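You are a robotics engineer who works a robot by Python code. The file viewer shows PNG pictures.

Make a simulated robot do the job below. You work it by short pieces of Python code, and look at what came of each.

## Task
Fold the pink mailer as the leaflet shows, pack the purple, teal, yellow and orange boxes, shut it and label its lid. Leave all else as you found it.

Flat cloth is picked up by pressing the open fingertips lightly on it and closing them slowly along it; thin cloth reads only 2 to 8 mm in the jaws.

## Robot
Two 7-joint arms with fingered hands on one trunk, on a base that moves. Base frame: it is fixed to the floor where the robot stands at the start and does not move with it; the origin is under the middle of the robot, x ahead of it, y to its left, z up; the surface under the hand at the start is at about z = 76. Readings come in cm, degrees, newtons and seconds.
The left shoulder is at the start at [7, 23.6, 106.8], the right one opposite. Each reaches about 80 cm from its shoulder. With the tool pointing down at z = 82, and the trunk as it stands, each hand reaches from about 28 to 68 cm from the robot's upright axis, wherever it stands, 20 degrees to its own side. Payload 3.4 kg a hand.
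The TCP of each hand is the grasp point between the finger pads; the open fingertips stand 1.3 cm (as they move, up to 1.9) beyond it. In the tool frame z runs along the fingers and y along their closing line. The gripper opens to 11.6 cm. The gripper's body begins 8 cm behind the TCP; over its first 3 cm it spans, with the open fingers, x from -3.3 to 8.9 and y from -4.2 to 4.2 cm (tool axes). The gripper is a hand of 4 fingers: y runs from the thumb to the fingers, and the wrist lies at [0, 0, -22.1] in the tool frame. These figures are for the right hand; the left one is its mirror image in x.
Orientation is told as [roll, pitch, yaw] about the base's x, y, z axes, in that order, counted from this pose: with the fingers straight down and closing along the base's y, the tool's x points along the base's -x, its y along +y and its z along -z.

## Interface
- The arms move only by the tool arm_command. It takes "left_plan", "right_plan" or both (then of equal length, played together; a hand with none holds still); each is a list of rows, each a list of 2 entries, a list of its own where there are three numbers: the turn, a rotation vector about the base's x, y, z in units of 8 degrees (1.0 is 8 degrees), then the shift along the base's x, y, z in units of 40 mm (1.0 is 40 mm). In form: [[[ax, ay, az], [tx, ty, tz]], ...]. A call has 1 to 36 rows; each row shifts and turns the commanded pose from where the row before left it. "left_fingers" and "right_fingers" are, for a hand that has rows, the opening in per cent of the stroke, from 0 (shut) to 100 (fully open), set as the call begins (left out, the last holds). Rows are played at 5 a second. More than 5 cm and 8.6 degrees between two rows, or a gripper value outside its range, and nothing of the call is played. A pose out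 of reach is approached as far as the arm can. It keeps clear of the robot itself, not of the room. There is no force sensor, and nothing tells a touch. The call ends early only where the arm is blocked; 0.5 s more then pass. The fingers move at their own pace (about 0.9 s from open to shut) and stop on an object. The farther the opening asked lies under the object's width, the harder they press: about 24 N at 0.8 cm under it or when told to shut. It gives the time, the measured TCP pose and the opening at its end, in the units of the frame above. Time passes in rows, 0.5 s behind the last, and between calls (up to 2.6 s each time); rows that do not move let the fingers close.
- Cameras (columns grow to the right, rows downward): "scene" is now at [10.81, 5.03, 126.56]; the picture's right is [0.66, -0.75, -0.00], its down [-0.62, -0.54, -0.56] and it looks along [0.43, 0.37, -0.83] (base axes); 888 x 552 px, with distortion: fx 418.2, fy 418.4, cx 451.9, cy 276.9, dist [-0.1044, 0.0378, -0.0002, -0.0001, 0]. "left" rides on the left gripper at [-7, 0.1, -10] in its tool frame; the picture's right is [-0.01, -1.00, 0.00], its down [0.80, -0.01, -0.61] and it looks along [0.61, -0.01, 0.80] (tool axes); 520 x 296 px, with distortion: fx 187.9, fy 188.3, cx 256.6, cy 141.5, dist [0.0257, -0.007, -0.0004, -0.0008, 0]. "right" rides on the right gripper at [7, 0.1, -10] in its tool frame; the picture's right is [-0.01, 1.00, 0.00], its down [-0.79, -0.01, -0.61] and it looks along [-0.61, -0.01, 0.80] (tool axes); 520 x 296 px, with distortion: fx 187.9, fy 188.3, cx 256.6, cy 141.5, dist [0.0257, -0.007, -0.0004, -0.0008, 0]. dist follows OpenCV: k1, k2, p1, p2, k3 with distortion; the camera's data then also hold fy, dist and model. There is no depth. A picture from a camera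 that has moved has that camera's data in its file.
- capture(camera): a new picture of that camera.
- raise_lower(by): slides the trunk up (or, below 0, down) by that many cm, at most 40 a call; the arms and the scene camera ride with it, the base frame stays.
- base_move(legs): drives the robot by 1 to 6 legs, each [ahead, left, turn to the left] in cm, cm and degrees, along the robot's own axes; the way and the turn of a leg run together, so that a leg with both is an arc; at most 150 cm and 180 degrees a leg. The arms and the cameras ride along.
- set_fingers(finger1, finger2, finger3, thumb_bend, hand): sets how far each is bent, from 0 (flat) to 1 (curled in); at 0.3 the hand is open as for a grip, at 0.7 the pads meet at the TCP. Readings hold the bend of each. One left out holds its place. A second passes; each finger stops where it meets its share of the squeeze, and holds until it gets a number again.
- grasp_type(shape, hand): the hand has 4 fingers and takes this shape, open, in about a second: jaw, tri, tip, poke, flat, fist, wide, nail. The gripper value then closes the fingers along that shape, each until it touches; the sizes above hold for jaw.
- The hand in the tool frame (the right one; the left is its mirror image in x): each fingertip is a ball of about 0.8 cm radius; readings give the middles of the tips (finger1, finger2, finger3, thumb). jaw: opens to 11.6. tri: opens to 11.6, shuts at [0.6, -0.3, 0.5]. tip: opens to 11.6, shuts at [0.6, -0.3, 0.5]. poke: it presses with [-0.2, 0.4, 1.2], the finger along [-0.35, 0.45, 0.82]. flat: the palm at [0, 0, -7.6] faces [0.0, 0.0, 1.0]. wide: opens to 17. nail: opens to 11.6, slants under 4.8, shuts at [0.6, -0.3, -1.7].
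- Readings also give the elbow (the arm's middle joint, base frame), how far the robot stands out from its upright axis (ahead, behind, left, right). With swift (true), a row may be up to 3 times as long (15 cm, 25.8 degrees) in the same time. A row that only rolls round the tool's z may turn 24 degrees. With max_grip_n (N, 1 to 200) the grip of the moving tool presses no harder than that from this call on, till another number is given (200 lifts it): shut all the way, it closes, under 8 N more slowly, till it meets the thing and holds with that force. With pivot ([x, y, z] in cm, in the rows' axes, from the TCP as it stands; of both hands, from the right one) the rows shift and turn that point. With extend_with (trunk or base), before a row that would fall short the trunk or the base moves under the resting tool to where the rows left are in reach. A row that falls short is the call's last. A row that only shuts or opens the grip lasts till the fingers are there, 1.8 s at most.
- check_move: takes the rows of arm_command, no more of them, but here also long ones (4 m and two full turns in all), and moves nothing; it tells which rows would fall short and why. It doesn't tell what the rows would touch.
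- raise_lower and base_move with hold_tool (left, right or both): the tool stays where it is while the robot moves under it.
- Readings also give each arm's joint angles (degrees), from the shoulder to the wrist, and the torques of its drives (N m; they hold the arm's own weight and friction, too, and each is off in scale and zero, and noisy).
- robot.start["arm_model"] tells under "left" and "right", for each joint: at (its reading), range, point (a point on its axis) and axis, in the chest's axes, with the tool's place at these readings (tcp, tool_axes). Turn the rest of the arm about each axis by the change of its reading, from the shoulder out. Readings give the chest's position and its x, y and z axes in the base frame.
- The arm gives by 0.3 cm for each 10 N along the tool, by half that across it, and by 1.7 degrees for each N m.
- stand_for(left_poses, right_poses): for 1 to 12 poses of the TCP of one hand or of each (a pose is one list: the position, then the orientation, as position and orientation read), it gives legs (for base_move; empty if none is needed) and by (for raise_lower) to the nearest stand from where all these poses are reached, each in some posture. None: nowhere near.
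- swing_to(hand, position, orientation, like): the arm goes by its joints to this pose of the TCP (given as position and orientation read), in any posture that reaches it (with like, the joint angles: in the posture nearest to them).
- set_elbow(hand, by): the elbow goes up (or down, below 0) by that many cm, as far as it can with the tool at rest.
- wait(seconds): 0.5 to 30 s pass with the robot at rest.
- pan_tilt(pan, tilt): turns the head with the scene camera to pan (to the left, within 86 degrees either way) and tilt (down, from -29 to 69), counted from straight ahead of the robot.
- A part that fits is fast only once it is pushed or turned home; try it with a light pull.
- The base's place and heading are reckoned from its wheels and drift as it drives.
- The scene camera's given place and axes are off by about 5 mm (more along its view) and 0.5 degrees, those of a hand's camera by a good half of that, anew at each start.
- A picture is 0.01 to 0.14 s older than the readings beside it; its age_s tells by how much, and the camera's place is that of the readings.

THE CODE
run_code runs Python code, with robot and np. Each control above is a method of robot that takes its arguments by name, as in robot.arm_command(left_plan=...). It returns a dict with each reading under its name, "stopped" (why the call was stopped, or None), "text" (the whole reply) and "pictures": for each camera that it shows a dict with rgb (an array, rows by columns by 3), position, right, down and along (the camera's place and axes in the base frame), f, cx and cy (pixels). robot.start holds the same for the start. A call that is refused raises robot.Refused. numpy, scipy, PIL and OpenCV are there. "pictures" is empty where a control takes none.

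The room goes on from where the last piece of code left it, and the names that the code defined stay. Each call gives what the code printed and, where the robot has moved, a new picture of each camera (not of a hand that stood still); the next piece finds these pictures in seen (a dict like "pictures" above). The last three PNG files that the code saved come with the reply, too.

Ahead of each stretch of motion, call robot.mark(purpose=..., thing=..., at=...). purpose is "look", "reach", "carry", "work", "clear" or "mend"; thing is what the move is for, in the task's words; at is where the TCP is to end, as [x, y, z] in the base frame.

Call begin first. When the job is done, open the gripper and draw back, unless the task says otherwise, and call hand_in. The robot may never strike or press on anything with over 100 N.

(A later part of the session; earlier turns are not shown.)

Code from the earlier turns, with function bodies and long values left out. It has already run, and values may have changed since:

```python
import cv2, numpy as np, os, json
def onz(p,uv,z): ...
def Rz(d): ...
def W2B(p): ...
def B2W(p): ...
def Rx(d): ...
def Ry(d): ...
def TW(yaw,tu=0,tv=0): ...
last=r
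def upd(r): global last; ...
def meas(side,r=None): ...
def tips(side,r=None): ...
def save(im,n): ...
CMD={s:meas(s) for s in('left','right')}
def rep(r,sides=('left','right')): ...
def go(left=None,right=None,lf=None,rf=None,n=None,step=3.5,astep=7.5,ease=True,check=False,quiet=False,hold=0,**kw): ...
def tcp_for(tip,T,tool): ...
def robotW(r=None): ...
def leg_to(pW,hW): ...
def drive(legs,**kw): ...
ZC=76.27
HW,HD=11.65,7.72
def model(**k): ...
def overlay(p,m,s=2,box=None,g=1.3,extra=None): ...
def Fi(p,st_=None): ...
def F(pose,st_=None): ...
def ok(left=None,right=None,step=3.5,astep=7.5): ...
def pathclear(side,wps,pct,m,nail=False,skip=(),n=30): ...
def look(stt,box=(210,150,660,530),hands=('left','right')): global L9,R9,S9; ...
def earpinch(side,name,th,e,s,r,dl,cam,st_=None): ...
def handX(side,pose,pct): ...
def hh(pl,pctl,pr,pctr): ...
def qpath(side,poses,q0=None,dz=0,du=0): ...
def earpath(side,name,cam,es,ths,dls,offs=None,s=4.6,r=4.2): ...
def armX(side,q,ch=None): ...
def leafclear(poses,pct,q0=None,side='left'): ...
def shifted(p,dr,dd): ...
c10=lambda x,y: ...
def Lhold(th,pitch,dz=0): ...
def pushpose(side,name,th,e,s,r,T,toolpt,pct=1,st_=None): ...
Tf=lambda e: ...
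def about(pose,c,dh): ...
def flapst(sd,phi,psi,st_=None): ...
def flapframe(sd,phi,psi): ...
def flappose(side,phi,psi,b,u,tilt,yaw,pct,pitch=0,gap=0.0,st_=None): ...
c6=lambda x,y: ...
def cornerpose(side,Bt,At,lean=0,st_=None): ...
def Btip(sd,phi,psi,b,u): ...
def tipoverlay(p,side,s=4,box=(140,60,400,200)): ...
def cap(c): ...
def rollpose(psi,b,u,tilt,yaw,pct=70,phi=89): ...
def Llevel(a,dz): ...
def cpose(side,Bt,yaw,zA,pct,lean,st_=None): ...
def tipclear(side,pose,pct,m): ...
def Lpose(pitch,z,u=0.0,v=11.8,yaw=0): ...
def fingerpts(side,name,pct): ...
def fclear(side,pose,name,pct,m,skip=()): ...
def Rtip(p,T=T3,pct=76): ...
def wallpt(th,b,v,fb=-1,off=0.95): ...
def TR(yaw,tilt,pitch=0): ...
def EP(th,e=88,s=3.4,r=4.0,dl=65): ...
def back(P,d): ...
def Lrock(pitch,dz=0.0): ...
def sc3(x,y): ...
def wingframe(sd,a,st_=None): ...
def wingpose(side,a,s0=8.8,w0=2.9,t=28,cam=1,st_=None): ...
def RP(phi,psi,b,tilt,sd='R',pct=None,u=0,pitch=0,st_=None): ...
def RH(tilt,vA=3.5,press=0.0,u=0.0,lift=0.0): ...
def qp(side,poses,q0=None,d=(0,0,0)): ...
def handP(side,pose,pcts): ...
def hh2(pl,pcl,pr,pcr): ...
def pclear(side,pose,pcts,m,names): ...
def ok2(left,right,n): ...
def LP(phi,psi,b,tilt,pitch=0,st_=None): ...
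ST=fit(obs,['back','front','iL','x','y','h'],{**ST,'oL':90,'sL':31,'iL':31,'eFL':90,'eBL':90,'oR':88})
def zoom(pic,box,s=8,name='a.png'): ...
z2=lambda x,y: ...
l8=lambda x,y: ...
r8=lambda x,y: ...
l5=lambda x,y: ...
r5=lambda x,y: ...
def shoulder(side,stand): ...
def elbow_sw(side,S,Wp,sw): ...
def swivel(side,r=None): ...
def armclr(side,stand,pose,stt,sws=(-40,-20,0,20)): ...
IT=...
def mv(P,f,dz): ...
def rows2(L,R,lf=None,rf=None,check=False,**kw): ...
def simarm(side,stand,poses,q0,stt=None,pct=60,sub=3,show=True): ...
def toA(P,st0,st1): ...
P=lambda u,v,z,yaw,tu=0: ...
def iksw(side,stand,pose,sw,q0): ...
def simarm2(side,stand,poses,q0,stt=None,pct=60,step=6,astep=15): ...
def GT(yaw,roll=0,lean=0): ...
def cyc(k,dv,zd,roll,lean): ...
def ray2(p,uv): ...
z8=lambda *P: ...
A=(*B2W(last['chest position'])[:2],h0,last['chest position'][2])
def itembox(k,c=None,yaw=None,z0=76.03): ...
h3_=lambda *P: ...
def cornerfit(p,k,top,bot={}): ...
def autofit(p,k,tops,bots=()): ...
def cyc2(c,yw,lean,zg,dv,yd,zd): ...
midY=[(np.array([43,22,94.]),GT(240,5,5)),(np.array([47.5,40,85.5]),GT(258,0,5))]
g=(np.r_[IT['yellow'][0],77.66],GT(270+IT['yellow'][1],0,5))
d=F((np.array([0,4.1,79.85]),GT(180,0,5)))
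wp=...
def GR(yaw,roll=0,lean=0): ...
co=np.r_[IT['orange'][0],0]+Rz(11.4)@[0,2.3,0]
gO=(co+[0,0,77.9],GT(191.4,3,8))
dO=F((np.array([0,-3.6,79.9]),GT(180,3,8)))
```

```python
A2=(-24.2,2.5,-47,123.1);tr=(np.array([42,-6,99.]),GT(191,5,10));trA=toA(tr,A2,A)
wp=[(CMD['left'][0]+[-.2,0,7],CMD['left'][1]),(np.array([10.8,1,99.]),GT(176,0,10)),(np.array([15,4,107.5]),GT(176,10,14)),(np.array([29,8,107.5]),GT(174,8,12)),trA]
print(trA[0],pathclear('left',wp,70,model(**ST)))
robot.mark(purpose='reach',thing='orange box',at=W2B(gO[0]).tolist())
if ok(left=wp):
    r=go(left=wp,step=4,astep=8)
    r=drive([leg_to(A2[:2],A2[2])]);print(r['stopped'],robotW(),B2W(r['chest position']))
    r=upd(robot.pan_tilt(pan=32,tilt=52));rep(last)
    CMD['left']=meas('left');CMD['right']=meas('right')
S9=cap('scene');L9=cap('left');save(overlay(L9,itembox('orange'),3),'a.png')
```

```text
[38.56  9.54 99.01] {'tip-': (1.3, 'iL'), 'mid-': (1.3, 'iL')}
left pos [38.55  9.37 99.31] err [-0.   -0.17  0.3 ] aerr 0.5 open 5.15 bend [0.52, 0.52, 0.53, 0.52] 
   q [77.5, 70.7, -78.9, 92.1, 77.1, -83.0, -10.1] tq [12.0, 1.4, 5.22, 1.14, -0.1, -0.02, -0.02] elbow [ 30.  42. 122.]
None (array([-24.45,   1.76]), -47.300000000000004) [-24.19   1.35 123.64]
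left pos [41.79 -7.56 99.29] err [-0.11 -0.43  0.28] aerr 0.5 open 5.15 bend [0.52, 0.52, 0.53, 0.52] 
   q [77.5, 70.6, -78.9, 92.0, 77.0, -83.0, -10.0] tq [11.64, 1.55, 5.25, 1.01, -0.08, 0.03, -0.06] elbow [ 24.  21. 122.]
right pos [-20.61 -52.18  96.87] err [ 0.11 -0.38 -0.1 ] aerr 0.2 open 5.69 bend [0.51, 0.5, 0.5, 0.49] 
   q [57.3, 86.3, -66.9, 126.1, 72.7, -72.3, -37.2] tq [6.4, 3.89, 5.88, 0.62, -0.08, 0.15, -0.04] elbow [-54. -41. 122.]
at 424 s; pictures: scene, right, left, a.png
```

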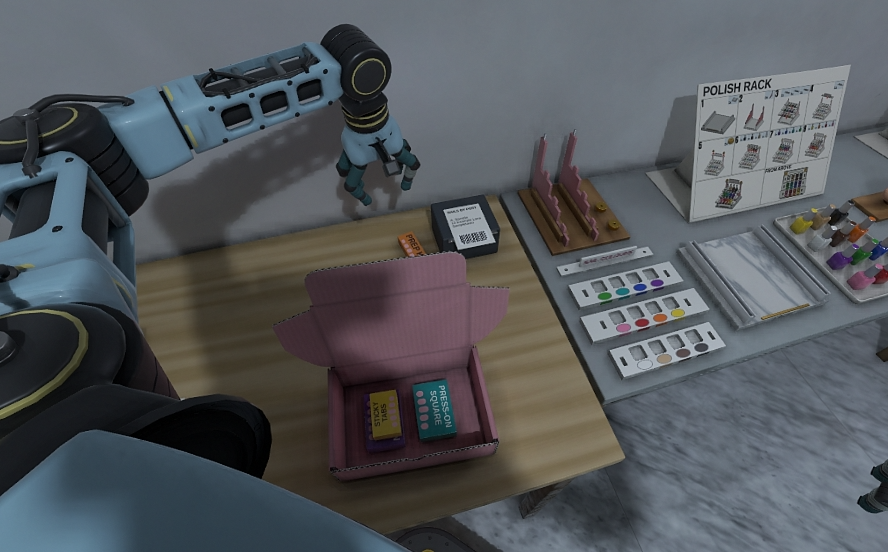

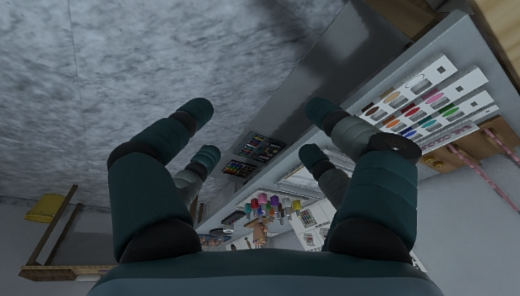

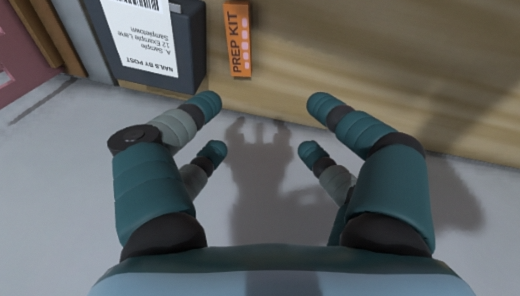

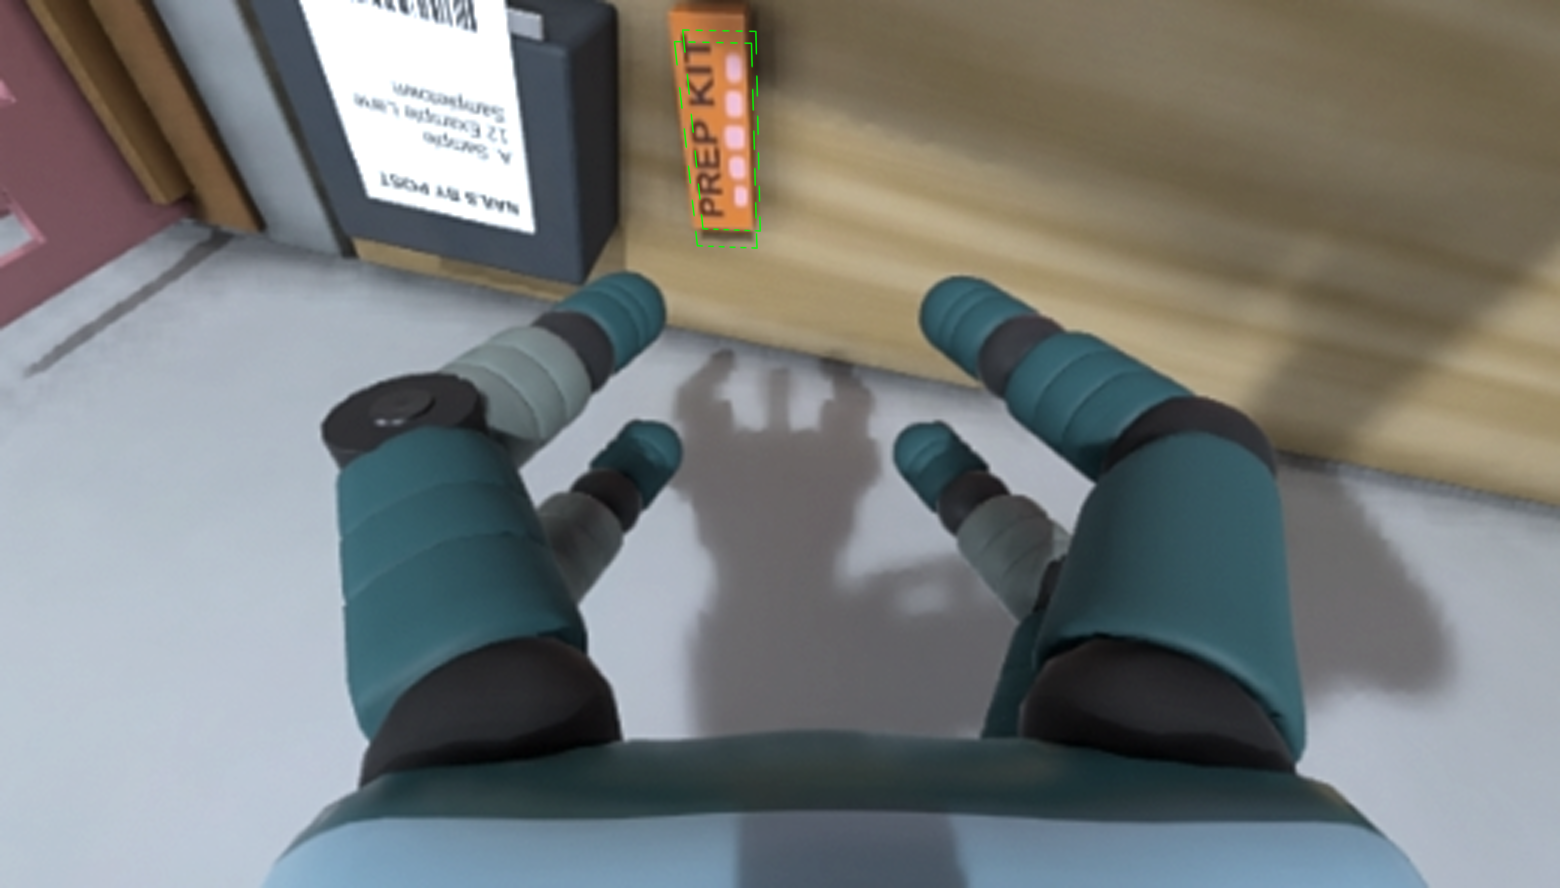

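```python
autofit(L9,'orange',h3_((669,12),(745,12),(752,229),(694,229)))
print('printer left face',[B2W(onz(L9,p,83.3)).round(1) for p in h3_((566,45),(582,283))],[B2W(onz(L9,p,76.03)).round(1) for p in h3_((616,10),(620,222))])
LO1=L9
def gOr():
    yw=IT['orange'][1]-90;return (np.r_[IT['orange'][0],0]+Rz(yw)@[0,2.3,0]+[0,0,77.95],GT(180+yw,2,8))
gO=gOr();pre=(gO[0]+[-1,0.3,8],gO[1])
A2=(*B2W(last['chest position'])[:2],robotW()[1],last['chest position'][2])
print(simarm2('left',A2,[CMD['left'],pre,gO],last['left_joint angles'])[0])
if ok(left=[pre,gO]): r=go(left=[pre],lf=80,step=4)
L9=cap('left');save(overlay(L9,itembox('orange'),3),'a.png')
```

```text
orange [ 45.09 -12.1  101.65] 0.7
printer left face [array([ 41.1, -17.5,  83.3]), array([ 51.8, -17.5,  83.3])] [array([ 41.5, -17.6,  76. ]), array([ 52.2, -17.5,  76. ])]
{'err': 0.0, 'leaf': 17.1, 'lid': 3.6, 'marg': 32.1, 'dq': 13.9, 'q2': 70.1, 'q4': 50.9}
left pos [43.58 -9.84 85.93] err [-0.05 -0.29 -0.02] aerr 0.2 open 9.19 bend [0.38, 0.38, 0.38, 0.38] 
   q [65.7, 56.3, -82.1, 70.8, 73.7, -69.8, -13.5] tq [13.1, 3.35, 4.5, 1.35, -0.13, 0.04, -0.03] elbow [ 24.  15. 117.]
at 425 s; pictures: scene, left, a.png
```

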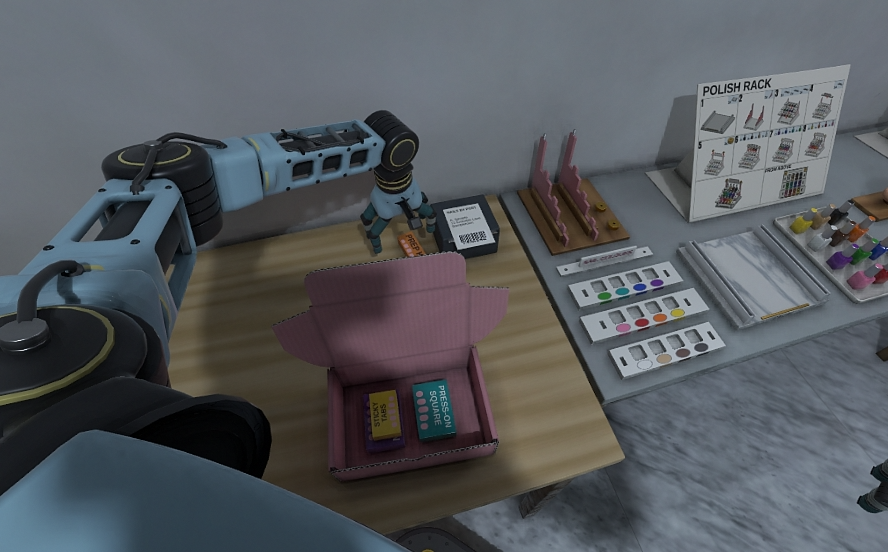

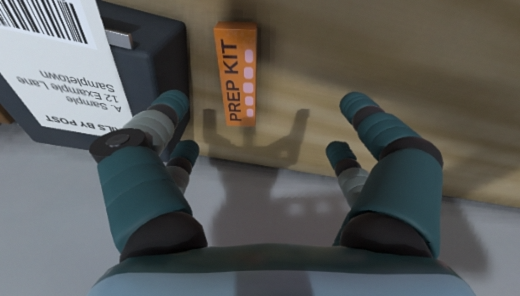

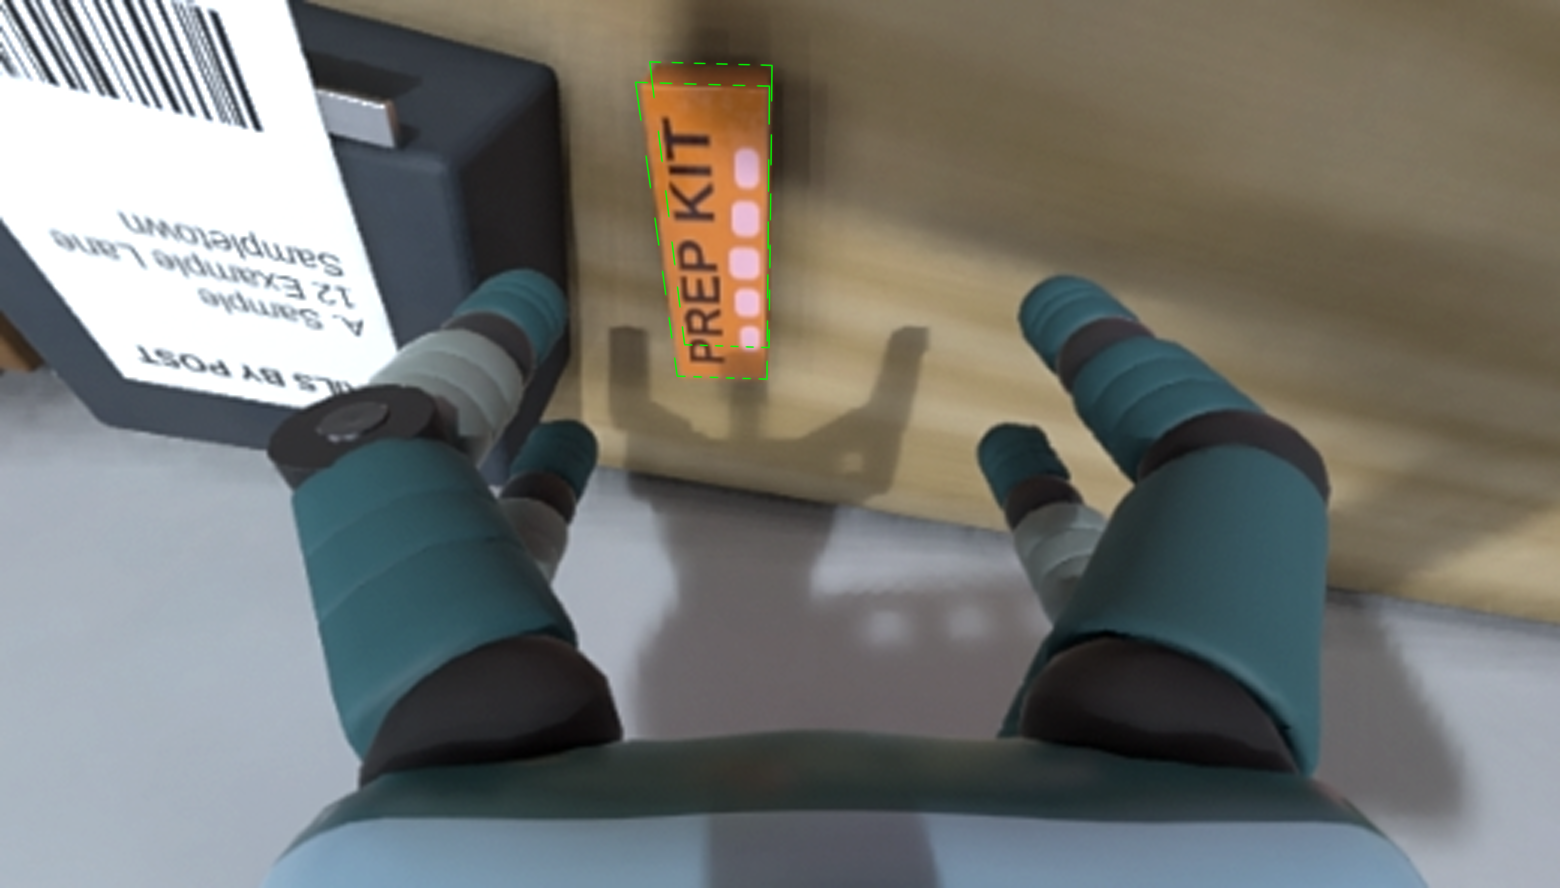

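```python
LO2=L9
g=(gO[0]+[0,0.25,-0.1],gO[1])
if ok(left=[g]):
    r=go(left=[(g[0]+[-.2,0,4],g[1]),g],step=2.5);print(tips('left').round(2))
    r=go(left=[],n=5,lf=0,max_grip_n=10);print(tips('left').round(2))
```

```text
left pos [44.82 -9.66 77.9 ] err [ 0.19 -0.06  0.05] aerr 0.2 open 9.23 bend [0.38, 0.38, 0.38, 0.38] 
   q [59.4, 46.1, -84.1, 52.2, 75.5, -59.2, -20.5] tq [13.7, 3.9, 3.5, 0.92, -0.12, 0.05, -0.02] elbow [ 23.  11. 113.]
[[ 44.18 -15.31  77.31]
 [ 47.83 -14.73  77.85]
 [ 45.54  -3.95  77.43]
 [ 41.94  -4.72  76.98]]
left pos [44.82 -9.64 77.89] err [ 0.2  -0.04  0.04] aerr 0.2 open 2.84 bend [0.59, 0.59, 0.61, 0.61] 
   q [59.4, 46.2, -84.1, 52.3, 75.4, -59.1, -20.4] tq [14.24, 3.73, 3.72, 0.75, -0.08, 0.01, -0.06] elbow [ 23.  11. 113.]
[[ 43.53 -12.41  77.25]
 [ 47.2  -11.66  77.87]
 [ 46.27  -7.28  77.71]
 [ 42.66  -8.07  77.17]]
at 430 s; pictures: scene, left
```

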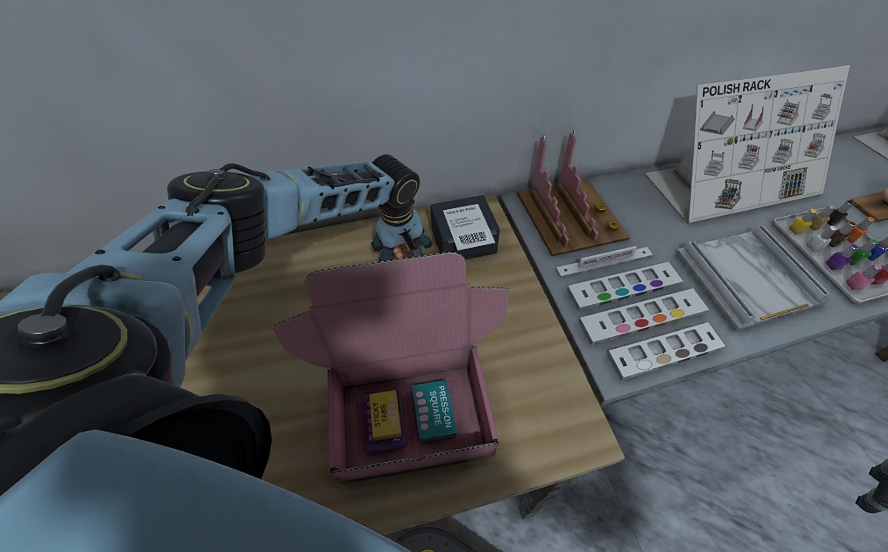

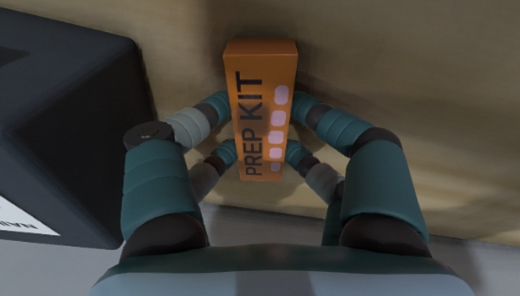

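```python
S9=cap('scene');bx=(250,220);save(overlay(S9,model(**ST),4,(250,220,550,500)),'a.png')
```

```text
at 430 s; pictures: a.png
```

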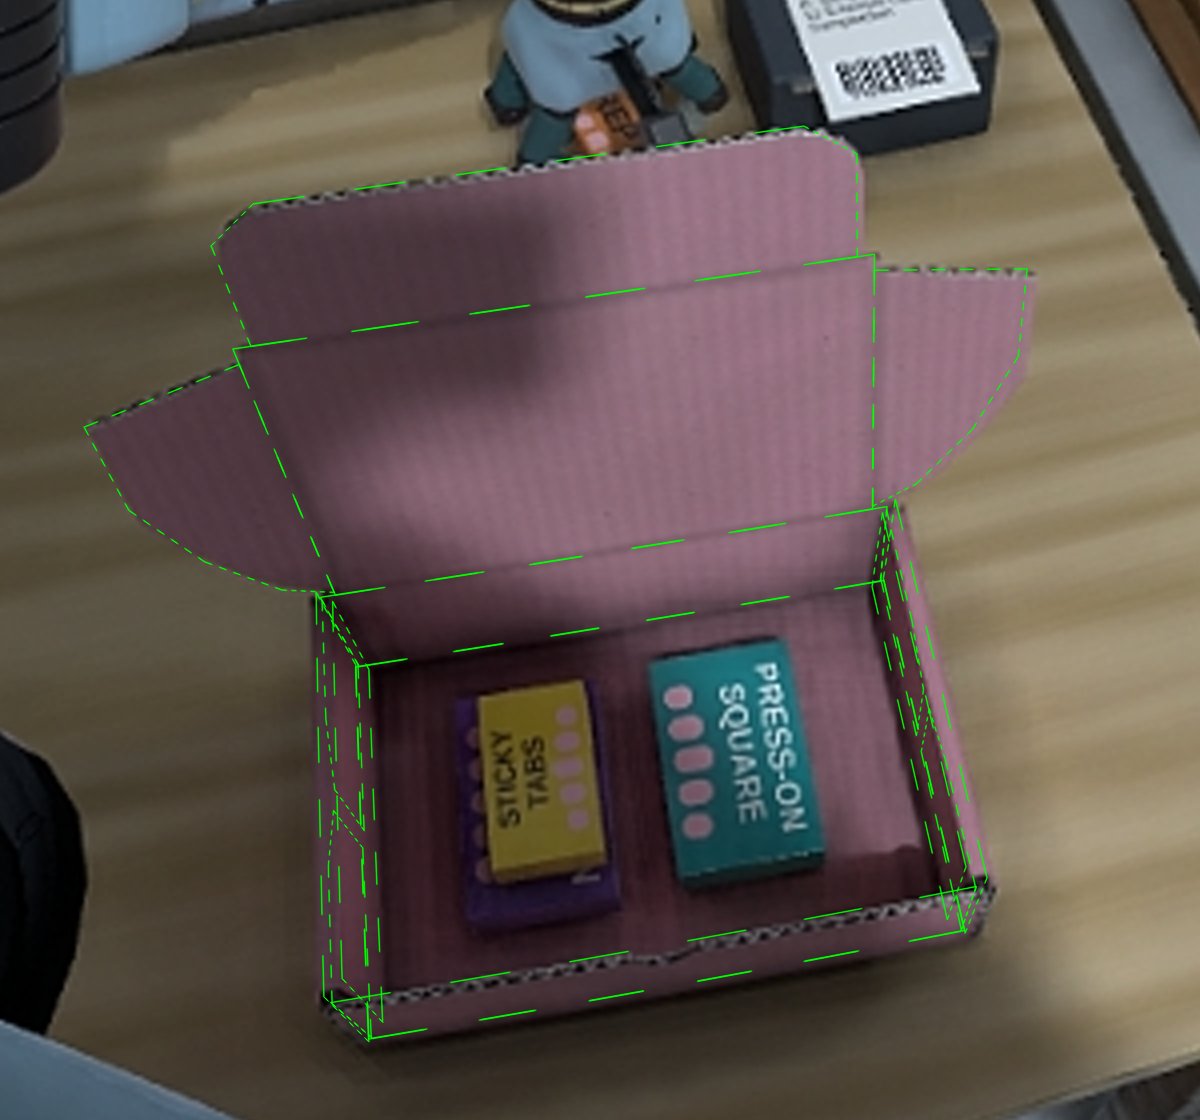

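```python
ST.update(x=10.85,y=-4.1)
s4=lambda *P:[np.array([250+(x+.5)/4-.5,220+(y+.5)/4-.5]) for x,y in P]
ct=Fi(np.mean([B2W(onz(S9,p,78.1)) for p in s4((650,660),(790,638),(822,852),(680,878))],0));print(ct)
dO=F((np.array([ct[0]+.1,ct[1]+.1,80.0]),GT(180,2,8)))
wp=[(g[0]+[-.5,0,6],g[1]),(np.array([41,-13,90.]),GT(190,3,8)),(np.array([34,-23,92.]),GT(188,5,8)),(np.array([22,-31,92.]),GT(182,8,8)),(np.array([10.5,-24,90.5]),GT(176,6,8)),(dO[0]+[-.3,-3,8],dO[1]),(dO[0]+[-.2,0,5],dO[1])]
print(simarm2('left',A2,[CMD['left']]+wp+[dO],last['left_joint angles'])[0],pathclear('left',wp+[dO],30,model(**ST),n=60))
robot.mark(purpose='carry',thing='orange box',at=W2B(dO[0]).tolist())
if ok(left=wp+[dO]):
    r=go(left=wp,step=4,astep=8)
look(ST,box=(250,220,550,500),hands=('left',))
```

```text
[ 0.58 -3.78 78.1 ]
{'err': 0.0, 'leaf': 13.8, 'lid': 2.9, 'marg': 9.2, 'dq': 13.6, 'q2': 60.6, 'q4': 51.3} {'tip-': (1.4, 'table'), 'mid-': (0.6, 'wR'), 'prox-': (1.1, 'wR')}
left pos [11.01 -8.07 84.99] err [-0.   -0.25 -0.01] aerr 0.3 open 2.84 bend [0.59, 0.59, 0.61, 0.61] 
   q [60.6, 62.0, -98.0, 136.0, 47.0, -79.9, 33.0] tq [8.21, 2.13, 3.62, 3.47, -0.12, 0.0, -0.11] elbow [ 23.  18. 115.]
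at 435 s; pictures: scene, left, a.png, b.png
```

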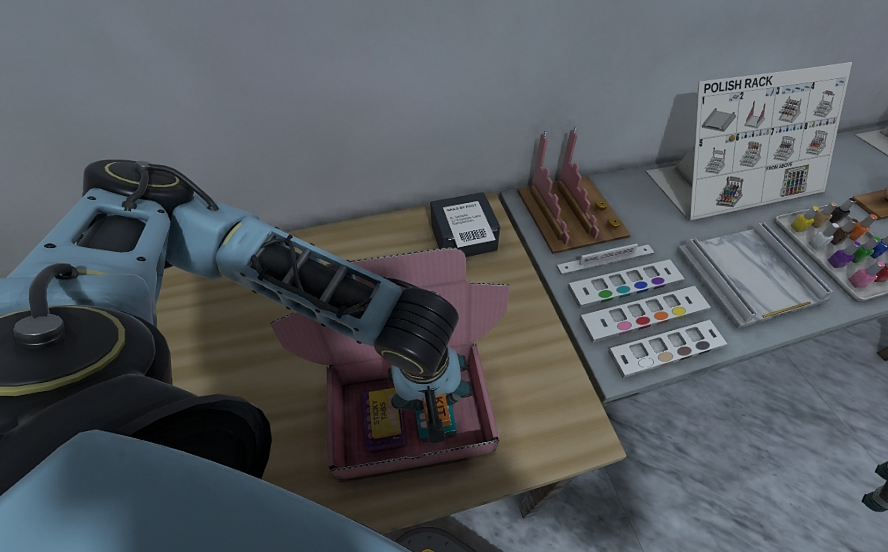

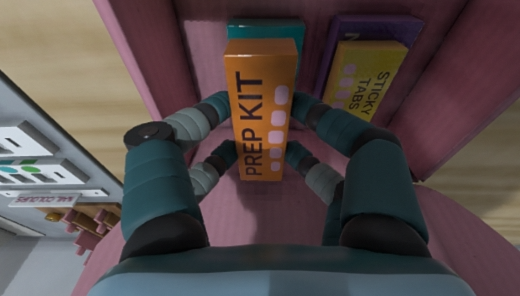

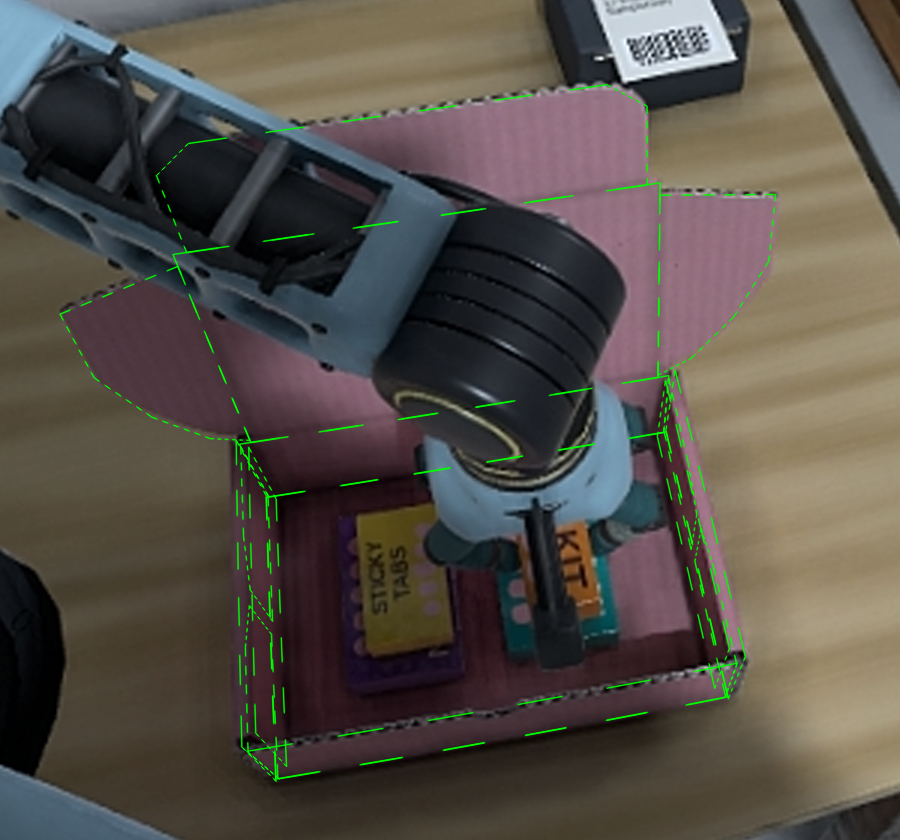

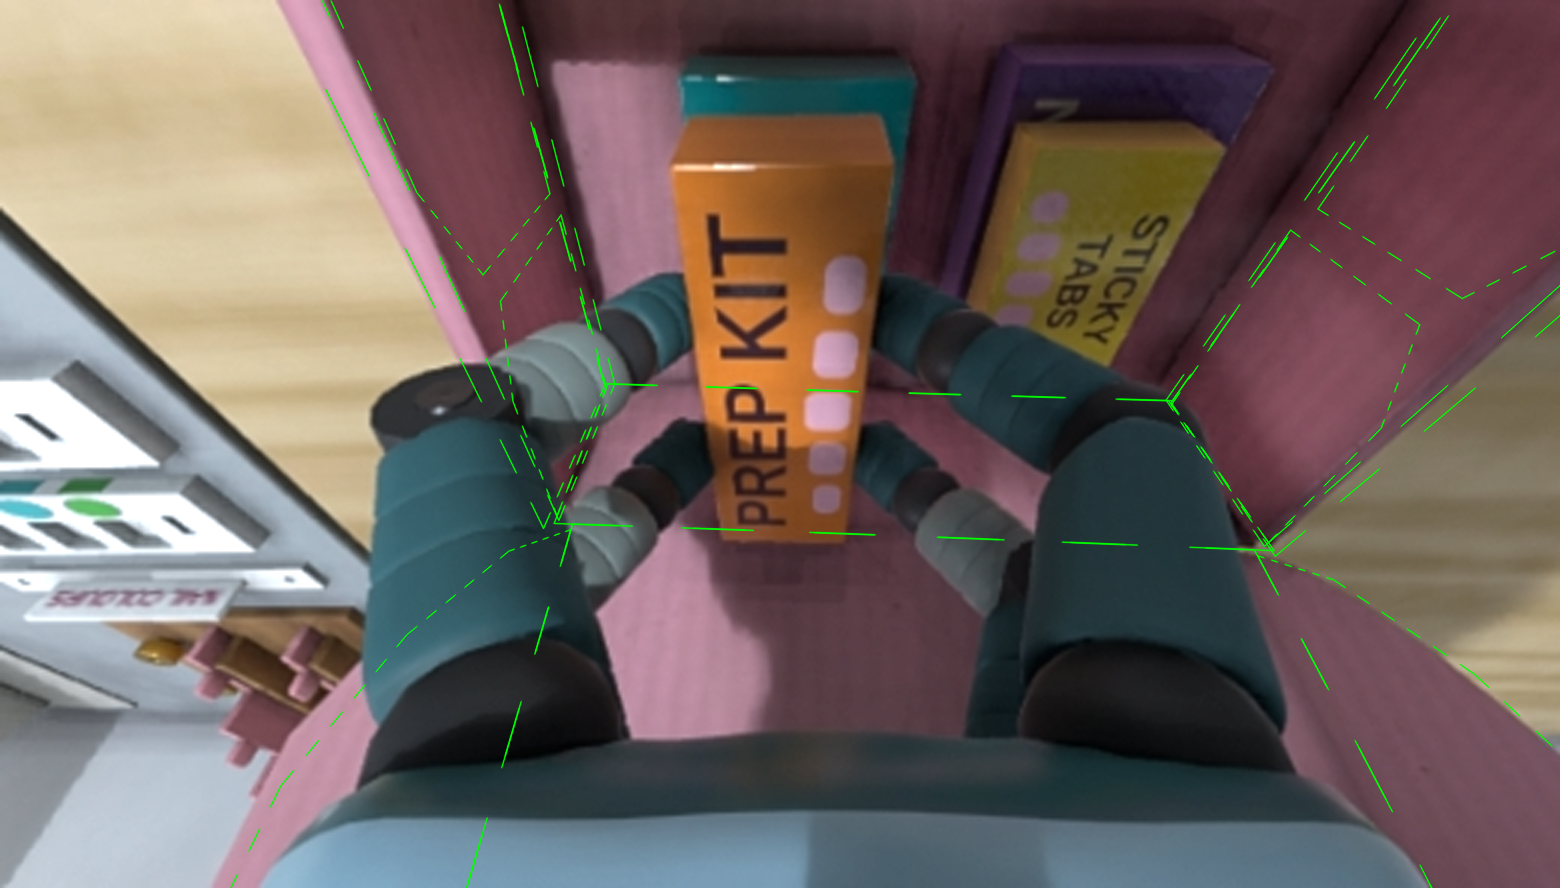

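```python
d=(dO[0]+[0.1,0.25,-.05],dO[1])
r=go(left=[d],step=2.5)
robot.mark(purpose='clear',thing='orange box',at=W2B(d[0]+[0,0,10]).tolist())
r=go(left=[],n=2,lf=38)
```

```text
left pos [11.49 -7.56 79.98] err [0.19 0.02 0.03] aerr 0.1 open 2.84 bend [0.59, 0.6, 0.61, 0.61] 
   q [55.5, 59.7, -100.7, 128.8, 40.9, -74.1, 32.6] tq [6.87, 1.88, 2.94, 3.64, -0.06, 0.04, -0.02] elbow [ 23.  18. 113.]
left pos [11.58 -7.63 79.98] err [ 0.27 -0.05  0.03] aerr 0.1 open 4.57 bend [0.54, 0.54, 0.55, 0.54] 
   q [55.4, 59.7, -100.8, 128.6, 40.8, -73.8, 32.6] tq [8.35, 2.46, 3.46, 4.21, -0.08, -0.07, -0.04] elbow [ 23.  18. 113.]
at 437 s; pictures: scene, left
```

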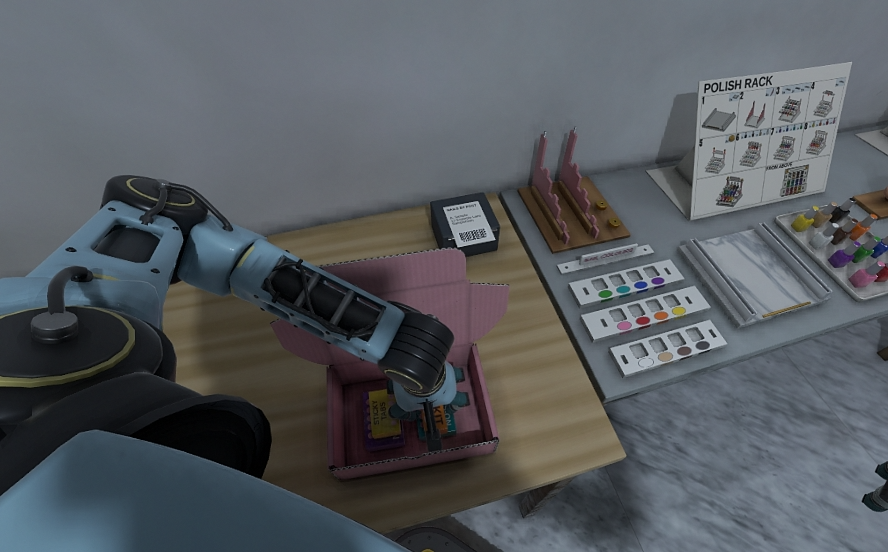

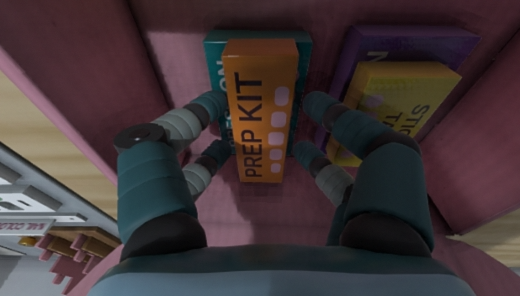

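```python
def wseq(side,cam,t=28,s0=10.2,st_=None):
    s=dict(st_ or ST);a0=s.get('wL' if side=='left' else 'wR',0);out=[]
    g=wingpose(side,a0,s0,2.9,t,cam,s);out+=[back(g,7),g]
    for a,lid in((30,-8),(60,-6),(85,0),(98,12),(98,26),(98,40),(97,54)):
        out.append(wingpose(side,a,s0,2.9,t,cam,{**s,'lid':lid}))
    out.append(back(out[-1],6));return out
def lidpt(s,w,lam,v=0):
    "point in the lid's frame (w into the box), lam: lid above the horizontal; blank frame"
    l=np.radians(lam);th=np.radians(ST['back']);o=np.array([HD+7.1*np.cos(th),v,ZC-0.1+7.1*np.sin(th)])
    return o+s*np.array([-np.cos(l),0,np.sin(l)])+w*np.array([-np.sin(l),0,-np.cos(l)])
def tucktip(t,d,lam,v=0,r=0.9):
    a=np.radians(t);return lidpt(15+d*np.cos(a)+r*np.sin(a),d*np.sin(a)-r*np.cos(a),lam,v)
def RT(down): return Ry(-(90-down))@TW(-90)
print(RT(50).round(2))
def rpose(tip,down,pct):
    T=RT(down);sg=1 if T[0,1]<0 else -1   # tool y side that is nearer the robot and lower
    return F((tcp_for(tip,T,[0,sg*(0.8+5.8*pct/100),0.5]),T))
for B2 in((-33,0,-5,123),(-33,0,-5,116),(-36,0,-5,116)):
    print('==',B2)
    for side,q0 in(('left',[70,40,-80,90,70,-90,0]),('right',[70,40,-80,90,70,-90,0])):
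        for cam in(1,-1):
            sq=wseq(side,cam);best=None
            for q7 in(-120,0,120):
                q=iksw(side,B2,sq[0],-10,q0[:6]+[q7]);r_,qs=simarm2(side,B2,sq,q)
                if best is None or r_['err']-0.01*r_['marg']<best[0]['err']-0.01*best[0]['marg']: best=(r_,qs)
            print(side,cam,best[0],best[1][0].round(),best[1][-1].round())
```

```text
[[-0.    0.77  0.64]
 [ 1.    0.    0.  ]
 [-0.    0.64 -0.77]]
== (-33, 0, -5, 123)
left 1 {'err': 3.6, 'leaf': 9.8, 'lid': 11.8, 'marg': 0.0, 'dq': 48.1, 'q2': 50.8, 'q4': 74.2} [ 76.  43. -76.  74. 107. -84.  31.] [-43.   6. -32. 123. -90. -33. 172.]
left -1 {'err': 0.0, 'leaf': 9.8, 'lid': 11.9, 'marg': 6.6, 'dq': 24.9, 'q2': 50.9, 'q4': 74.2} [  76.   43.  -76.   74.  107.  -84. -149.] [  39.   30. -119.  113.  -53. -108.   29.]
right 1 {'err': 3.6, 'leaf': 45.0, 'lid': 11.8, 'marg': 0.0, 'dq': 46.4, 'q2': 51.4, 'q4': 65.2} [ 78.  38. -77.  65. 109. -88.  20.] [-44.   6. -32. 123. -90. -33. 172.]
right -1 {'err': 0.0, 'leaf': 45.0, 'lid': 11.8, 'marg': 6.1, 'dq': 25.0, 'q2': 51.4, 'q4': 65.1} [  78.   38.  -77.   65.  109.  -88. -160.] [  40.   31. -120.  114.  -52. -109.   30.]
== (-33, 0, -5, 116)
left 1 {'err': 1.4, 'leaf': 8.7, 'lid': 11.8, 'marg': 0.0, 'dq': 44.2, 'q2': 52.3, 'q4': 74.4} [ 85.  43. -76.  74. 111. -90.  34.] [-41.  15. -40. 131. -90. -44. 172.]
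left -1 {'err': 0.0, 'leaf': 8.7, 'lid': 11.9, 'marg': 0.0, 'dq': 26.4, 'q2': 52.3, 'q4': 74.4} [  85.   43.  -76.   74.  111.  -90. -146.] [  48.   32. -121.  128.  -49. -115.   22.]
right 1 {'err': 1.4, 'leaf': 45.0, 'lid': 11.8, 'marg': 0.0, 'dq': 45.9, 'q2': 52.7, 'q4': 65.4} [ 86.  38. -78.  65. 113. -94.  23.] [-41.  15. -40. 131. -90. -44. 172.]
right -1 {'err': 0.0, 'leaf': 45.0, 'lid': 11.8, 'marg': 0.0, 'dq': 25.2, 'q2': 52.7, 'q4': 65.4} [  86.   38.  -78.   65.  113.  -94. -157.] [  48.   33. -122.  129.  -49. -115.   22.]
== (-36, 0, -5, 116)
left 1 {'err': 0.7, 'leaf': 9.5, 'lid': 11.8, 'marg': 0.0, 'dq': 39.7, 'q2': 48.5, 'q4': 61.9} [ 87.  37. -78.  62. 111. -91.  29.] [-39.   8. -35. 128. -90. -37. 172.]
left -1 {'err': 0.0, 'leaf': 9.5, 'lid': 11.9, 'marg': 0.1, 'dq': 26.2, 'q2': 48.5, 'q4': 61.9} [  87.   37.  -78.   62.  111.  -91. -151.] [  58.   30. -126.  127.  -39. -115.   29.]
right 1 {'err': 0.6, 'leaf': 45.0, 'lid': 11.8, 'marg': 0.0, 'dq': 39.4, 'q2': 48.3, 'q4': 50.6} [ 88.  30. -79.  51. 112. -96.  17.] [-39.   9. -36. 128. -90. -38. 172.]
right -1 {'err': 0.0, 'leaf': 45.0, 'lid': 11.8, 'marg': 0.0, 'dq': 24.8, 'q2': 48.3, 'q4': 50.6} [  88.   30.  -79.   51.  112.  -96. -163.] [  58.   29. -126.  127.  -39. -115.   28.]
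at 437 s; pictures: none, as the robot has not moved
```

```python
def tuckseq(lam=35,v=0):
    out=[rpose(tucktip(0,4.9,lam,v,3.5),75,52)]
    for t,dn in((0,73),(20,70),(40,66),(60,62),(80,58),(95,55),(105,53)): out.append(rpose(tucktip(t,4.9,lam,v),dn,52))
    out.append(rpose(tucktip(105,4.3,lam,v),53,34));out.append(rpose(tucktip(105,4.3,20,v),38,34))
    T=RT(80);up=lambda lam:F((tcp_for(lidpt(13,-.9,lam,v),T,[0,-(0.8+5.8*.34),0.5]) if T[0,1]<0 else tcp_for(lidpt(13,-.9,lam,v),T,[0,(0.8+5.8*.34),0.5]),T))
    return out+[up(12),up(0)]
bs=F((np.array([10.6,0,82.]),TW(180)))
for B2 in((-33,0,-5,123.6),(-35,0,-5,123.6),(-35,0,-5,120)):
    print('==',B2)
    Lup=(np.array([11,-7.6,89.]),CMD['left'][1]);q=simarm2('left',A2,[CMD['left'],Lup],last['left_joint angles'])[1][-1]
    sl=wseq('left',-1);sr=wseq('right',-1)
    seqL=[toA(Lup,A2,B2),(np.array([10,17,103.]),TW(140,5,-10))]+sl+[F((np.array([-8,21,91.]),TW(180,60))),F((np.array([6,19,93.]),TW(180,15))),F((np.array([11,4,90.]),TW(180))),bs]
    seqR=[toA(CMD['right'],A2,B2),(np.array([14,-27,103.]),TW(50,8,15))]+sr+[F((np.array([-11,-19,93.]),Rz(0)@Ry(-65)@TW(-25))),F((np.array([-11,-13,102.]),Ry(-30)@TW(-65)))]+tuckseq()
    if B2==(-35,0,-5,123.6):
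        simarm('left',B2,seqL,q,sub=4);simarm('right',B2,seqR,last['right_joint angles'],sub=4)
    else:
        print(simarm2('left',B2,seqL,q)[0]);print(simarm2('right',B2,seqR,last['right_joint angles'])[0])
```

```text
== (-33, 0, -5, 123.6)
{'err': 0.0, 'leaf': 10.3, 'lid': -5.0, 'marg': 1.8, 'dq': 35.0, 'q2': 70.3, 'q4': 34.1}
{'err': 5.0, 'leaf': 35.8, 'lid': 11.8, 'marg': 0.0, 'dq': 40.4, 'q2': 85.6, 'q4': 66.2}
== (-35, 0, -5, 123.6)
[-3. 17. 89.] q [ 63.  64. -94. 140.  52. -84.  32.] err 0.0 d 25 sw -5 leaf 17.5 lid 24.9 hand 7.9
[ 10.  17. 103.] q [ 82.  65. -79. 119.  90. -84. -71.] err 0.0 d 34 sw -5 leaf 12.8 lid 24.4 hand 11.5
[ 22.  12. 100.] q [  76.   38.  -74.   66.  105.  -86. -153.] err 0.0 d 52 sw -12 leaf 9.2 lid 18.4 hand 4.9
[21.  9. 94.] q [  70.   35.  -76.   66.  103.  -78. -153.] err 0.0 d 52 sw -11 leaf 10.3 lid 12.0 hand 3.5
[19.  9. 94.] q [  69.   46.  -79.   90.   89.  -64. -109.] err 0.0 d 45 sw -8 leaf 12.5 lid 11.9 hand 0.6
[18.  8. 94.] q [ 69.  48. -82. 106.  65. -65. -59.] err 0.0 d 39 sw -8 leaf 16.9 lid 12.2 hand -0.6
[16.  7. 94.] q [ 66.  42. -83. 114.  43. -77. -21.] err 0.0 d 36 sw -11 leaf 19.5 lid 13.5 hand 1.5
[14.  6. 93.] q [ 60.  39. -87. 120.  20. -86.   2.] err 0.0 d 34 sw -15 leaf 20.3 lid 17.5 hand 3.5
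[12.  6. 91.] q [ 54.  40. -96. 124.  -5. -88.  13.] err 0.0 d 32 sw -17 leaf 20.7 lid 22.4 hand 5.7
[10.  6. 89.] q [  48.   37. -106.  118.  -29.  -91.   23.] err 0.0 d 35 sw -19 leaf 20.6 lid 25.8 hand 3.8
[ 9.  7. 87.] q [  43.   31. -113.  105.  -47.  -96.   33.] err 0.0 d 40 sw -20 leaf 20.4 lid 27.4 hand 1.8
[ 3.  7. 88.] q [  39.   31. -116.  111.  -52. -104.   30.] err 0.0 d 37 sw -32 leaf 21.2 lid 32.6 hand 2.3
[ 5. 18. 91.] q [  56.   69. -118.  141.  -30.  -77.   18.] err 0.0 d 25 sw -1 leaf 12.8 lid 31.6 hand 6.9
[18. 14. 93.] q [ 81.  48. -95. 102.  68. -72. -32.] err 0.0 d 41 sw 2 leaf 13.1 lid 11.9 hand -0.0
[22. -1. 90.] q [ 77.   4. -91.  48.  82. -80. -46.] err 0.0 d 55 sw -4 leaf 22.0 lid 2.3 hand -2.4
[21. -5. 82.] q [ 69. -18. -92.  11.  81. -70. -59.] err 0.3 d 58 sw -21 leaf 28.5 lid -5.5 hand -5.5
[  4. -37.  97.] q [ 54.  86. -63. 126.  72. -73. -37.] err 0.0 d 32 sw 1 leaf 66.1 lid 28.7 hand 16.6
[ 14. -27. 103.] q [  68.   56.  -61.   98.   87.  -87. -105.] err 0.0 d 42 sw -16 leaf 55.6 lid 23.4 hand 9.2
[ 20. -22. 100.] q [  71.   30.  -61.   55.   96.  -95. -163.] err 0.0 d 54 sw -24 leaf 52.8 lid 18.4 hand 4.9
[ 19. -19.  94.] q [  65.   28.  -63.   58.   94.  -88. -162.] err 0.0 d 53 sw -23 leaf 49.8 lid 11.9 hand 3.5
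[ 17. -18.  94.] q [  58.   43.  -63.   90.   81.  -72. -109.] err 0.0 d 45 sw -20 leaf 46.9 lid 11.9 hand -0.1
[ 16. -17.  94.] q [ 55.  44. -65. 106.  58. -73. -64.] err 0.0 d 39 sw -20 leaf 45.0 lid 12.2 hand -0.6
[ 14. -16.  94.] q [ 51.  39. -67. 114.  36. -84. -29.] err 0.0 d 36 sw -24 leaf 43.3 lid 13.5 hand 2.1
[ 12. -15.  93.] q [ 45.  37. -73. 120.  13. -90.  -8.] err 0.0 d 34 sw -28 leaf 42.0 lid 17.5 hand 3.5
[ 10. -15.  91.] q [ 39.  39. -82. 124. -11. -87.   2.] err 0.0 d 32 sw -30 leaf 42.1 lid 22.4 hand 5.6
[  8. -14.  89.] q [ 34.  38. -91. 118. -36. -86.  14.] err 0.0 d 35 sw -33 leaf 42.1 lid 25.8 hand 3.6
[  7. -14.  87.] q [ 30.  34. -98. 105. -56. -88.  26.] err 0.0 d 40 sw -34 leaf 42.1 lid 27.4 hand 1.7
[  1. -13.  88.] q [  25.   35. -102.  111.  -62.  -95.   24.] err 0.0 d 37 sw -46 leaf 42.4 lid 33.4 hand 2.3
[ -2. -22.  93.] q [ 27.  67. -96. 144. -44. -82.  36.] err 0.2 d 23 sw -25 leaf 52.0 lid 35.9 hand 9.4
[ -1. -16. 102.] q [  -8.  -23.  -31.  144.  -42. -115.  -29.] err 2.2 d 23 sw -114 leaf 47.9 lid 28.9 hand 16.1
[ 8. -4. 99.] q [  13.  -23.  -32.  111.  -24. -115.   21.] err 1.8 d 37 sw -102 leaf 31.5 lid 19.4 hand 7.6
[ 6. -4. 97.] q [   9.  -23.  -34.  113.  -27. -115.   21.] err 0.4 d 37 sw -104 leaf 31.7 lid 20.0 hand 8.9
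[ 5. -4. 96.] q [   5.  -21.  -37.  115.  -28. -112.   22.] err 0.0 d 36 sw -104 leaf 32.0 lid 21.0 hand 9.9
[ 4. -4. 94.] q [   0.  -17.  -40.  118.  -29. -107.   25.] err 0.0 d 35 sw -103 leaf 32.1 lid 22.0 hand 8.6
[ 4. -4. 93.] q [  -3.  -13.  -42.  119.  -30. -101.   28.] err 0.0 d 35 sw -102 leaf 31.9 lid 22.6 hand 6.9
[ 5. -4. 91.] q [ -5. -10. -43. 118. -31. -94.  31.] err 0.0 d 35 sw -101 leaf 31.6 lid 22.8 hand 5.2
[ 6. -4. 91.] q [ -5.  -8. -44. 117. -32. -90.  33.] err 0.0 d 35 sw -101 leaf 31.3 lid 22.8 hand 4.1
[ 6. -4. 90.] q [ -5.  -7. -44. 116. -32. -87.  34.] err 0.0 d 36 sw -100 leaf 31.1 lid 22.7 hand 3.5
[ 6. -4. 90.] q [ -6.  -7. -44. 117. -33. -87.  34.] err 0.0 d 35 sw -100 leaf 31.3 lid 23.3 hand 3.5
[ 4. -4. 87.] q [-13.   3. -51. 113. -48. -68.  52.] err 0.0 d 37 sw -100 leaf 31.3 lid 27.8 hand -0.0
[ 3. -3. 87.] q [   1.  -17.  -34.  106.  -20. -107.   27.] err 0.0 d 39 sw -104 leaf 30.5 lid 16.7 hand 3.9
[ 3. -3. 84.] q [  -1.  -15.  -34.  104.  -19. -102.   28.] err 0.0 d 40 sw -105 leaf 30.2 lid 16.8 hand 3.5
== (-35, 0, -5, 120)
{'err': 1.0, 'leaf': 10.0, 'lid': -5.0, 'marg': 0.0, 'dq': 38.9, 'q2': 70.9, 'q4': 28.1}
{'err': 5.3, 'leaf': 35.8, 'lid': 11.8, 'marg': 0.0, 'dq': 38.4, 'q2': 85.6, 'q4': 58.9}
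at 437 s; pictures: none, as the robot has not moved
```

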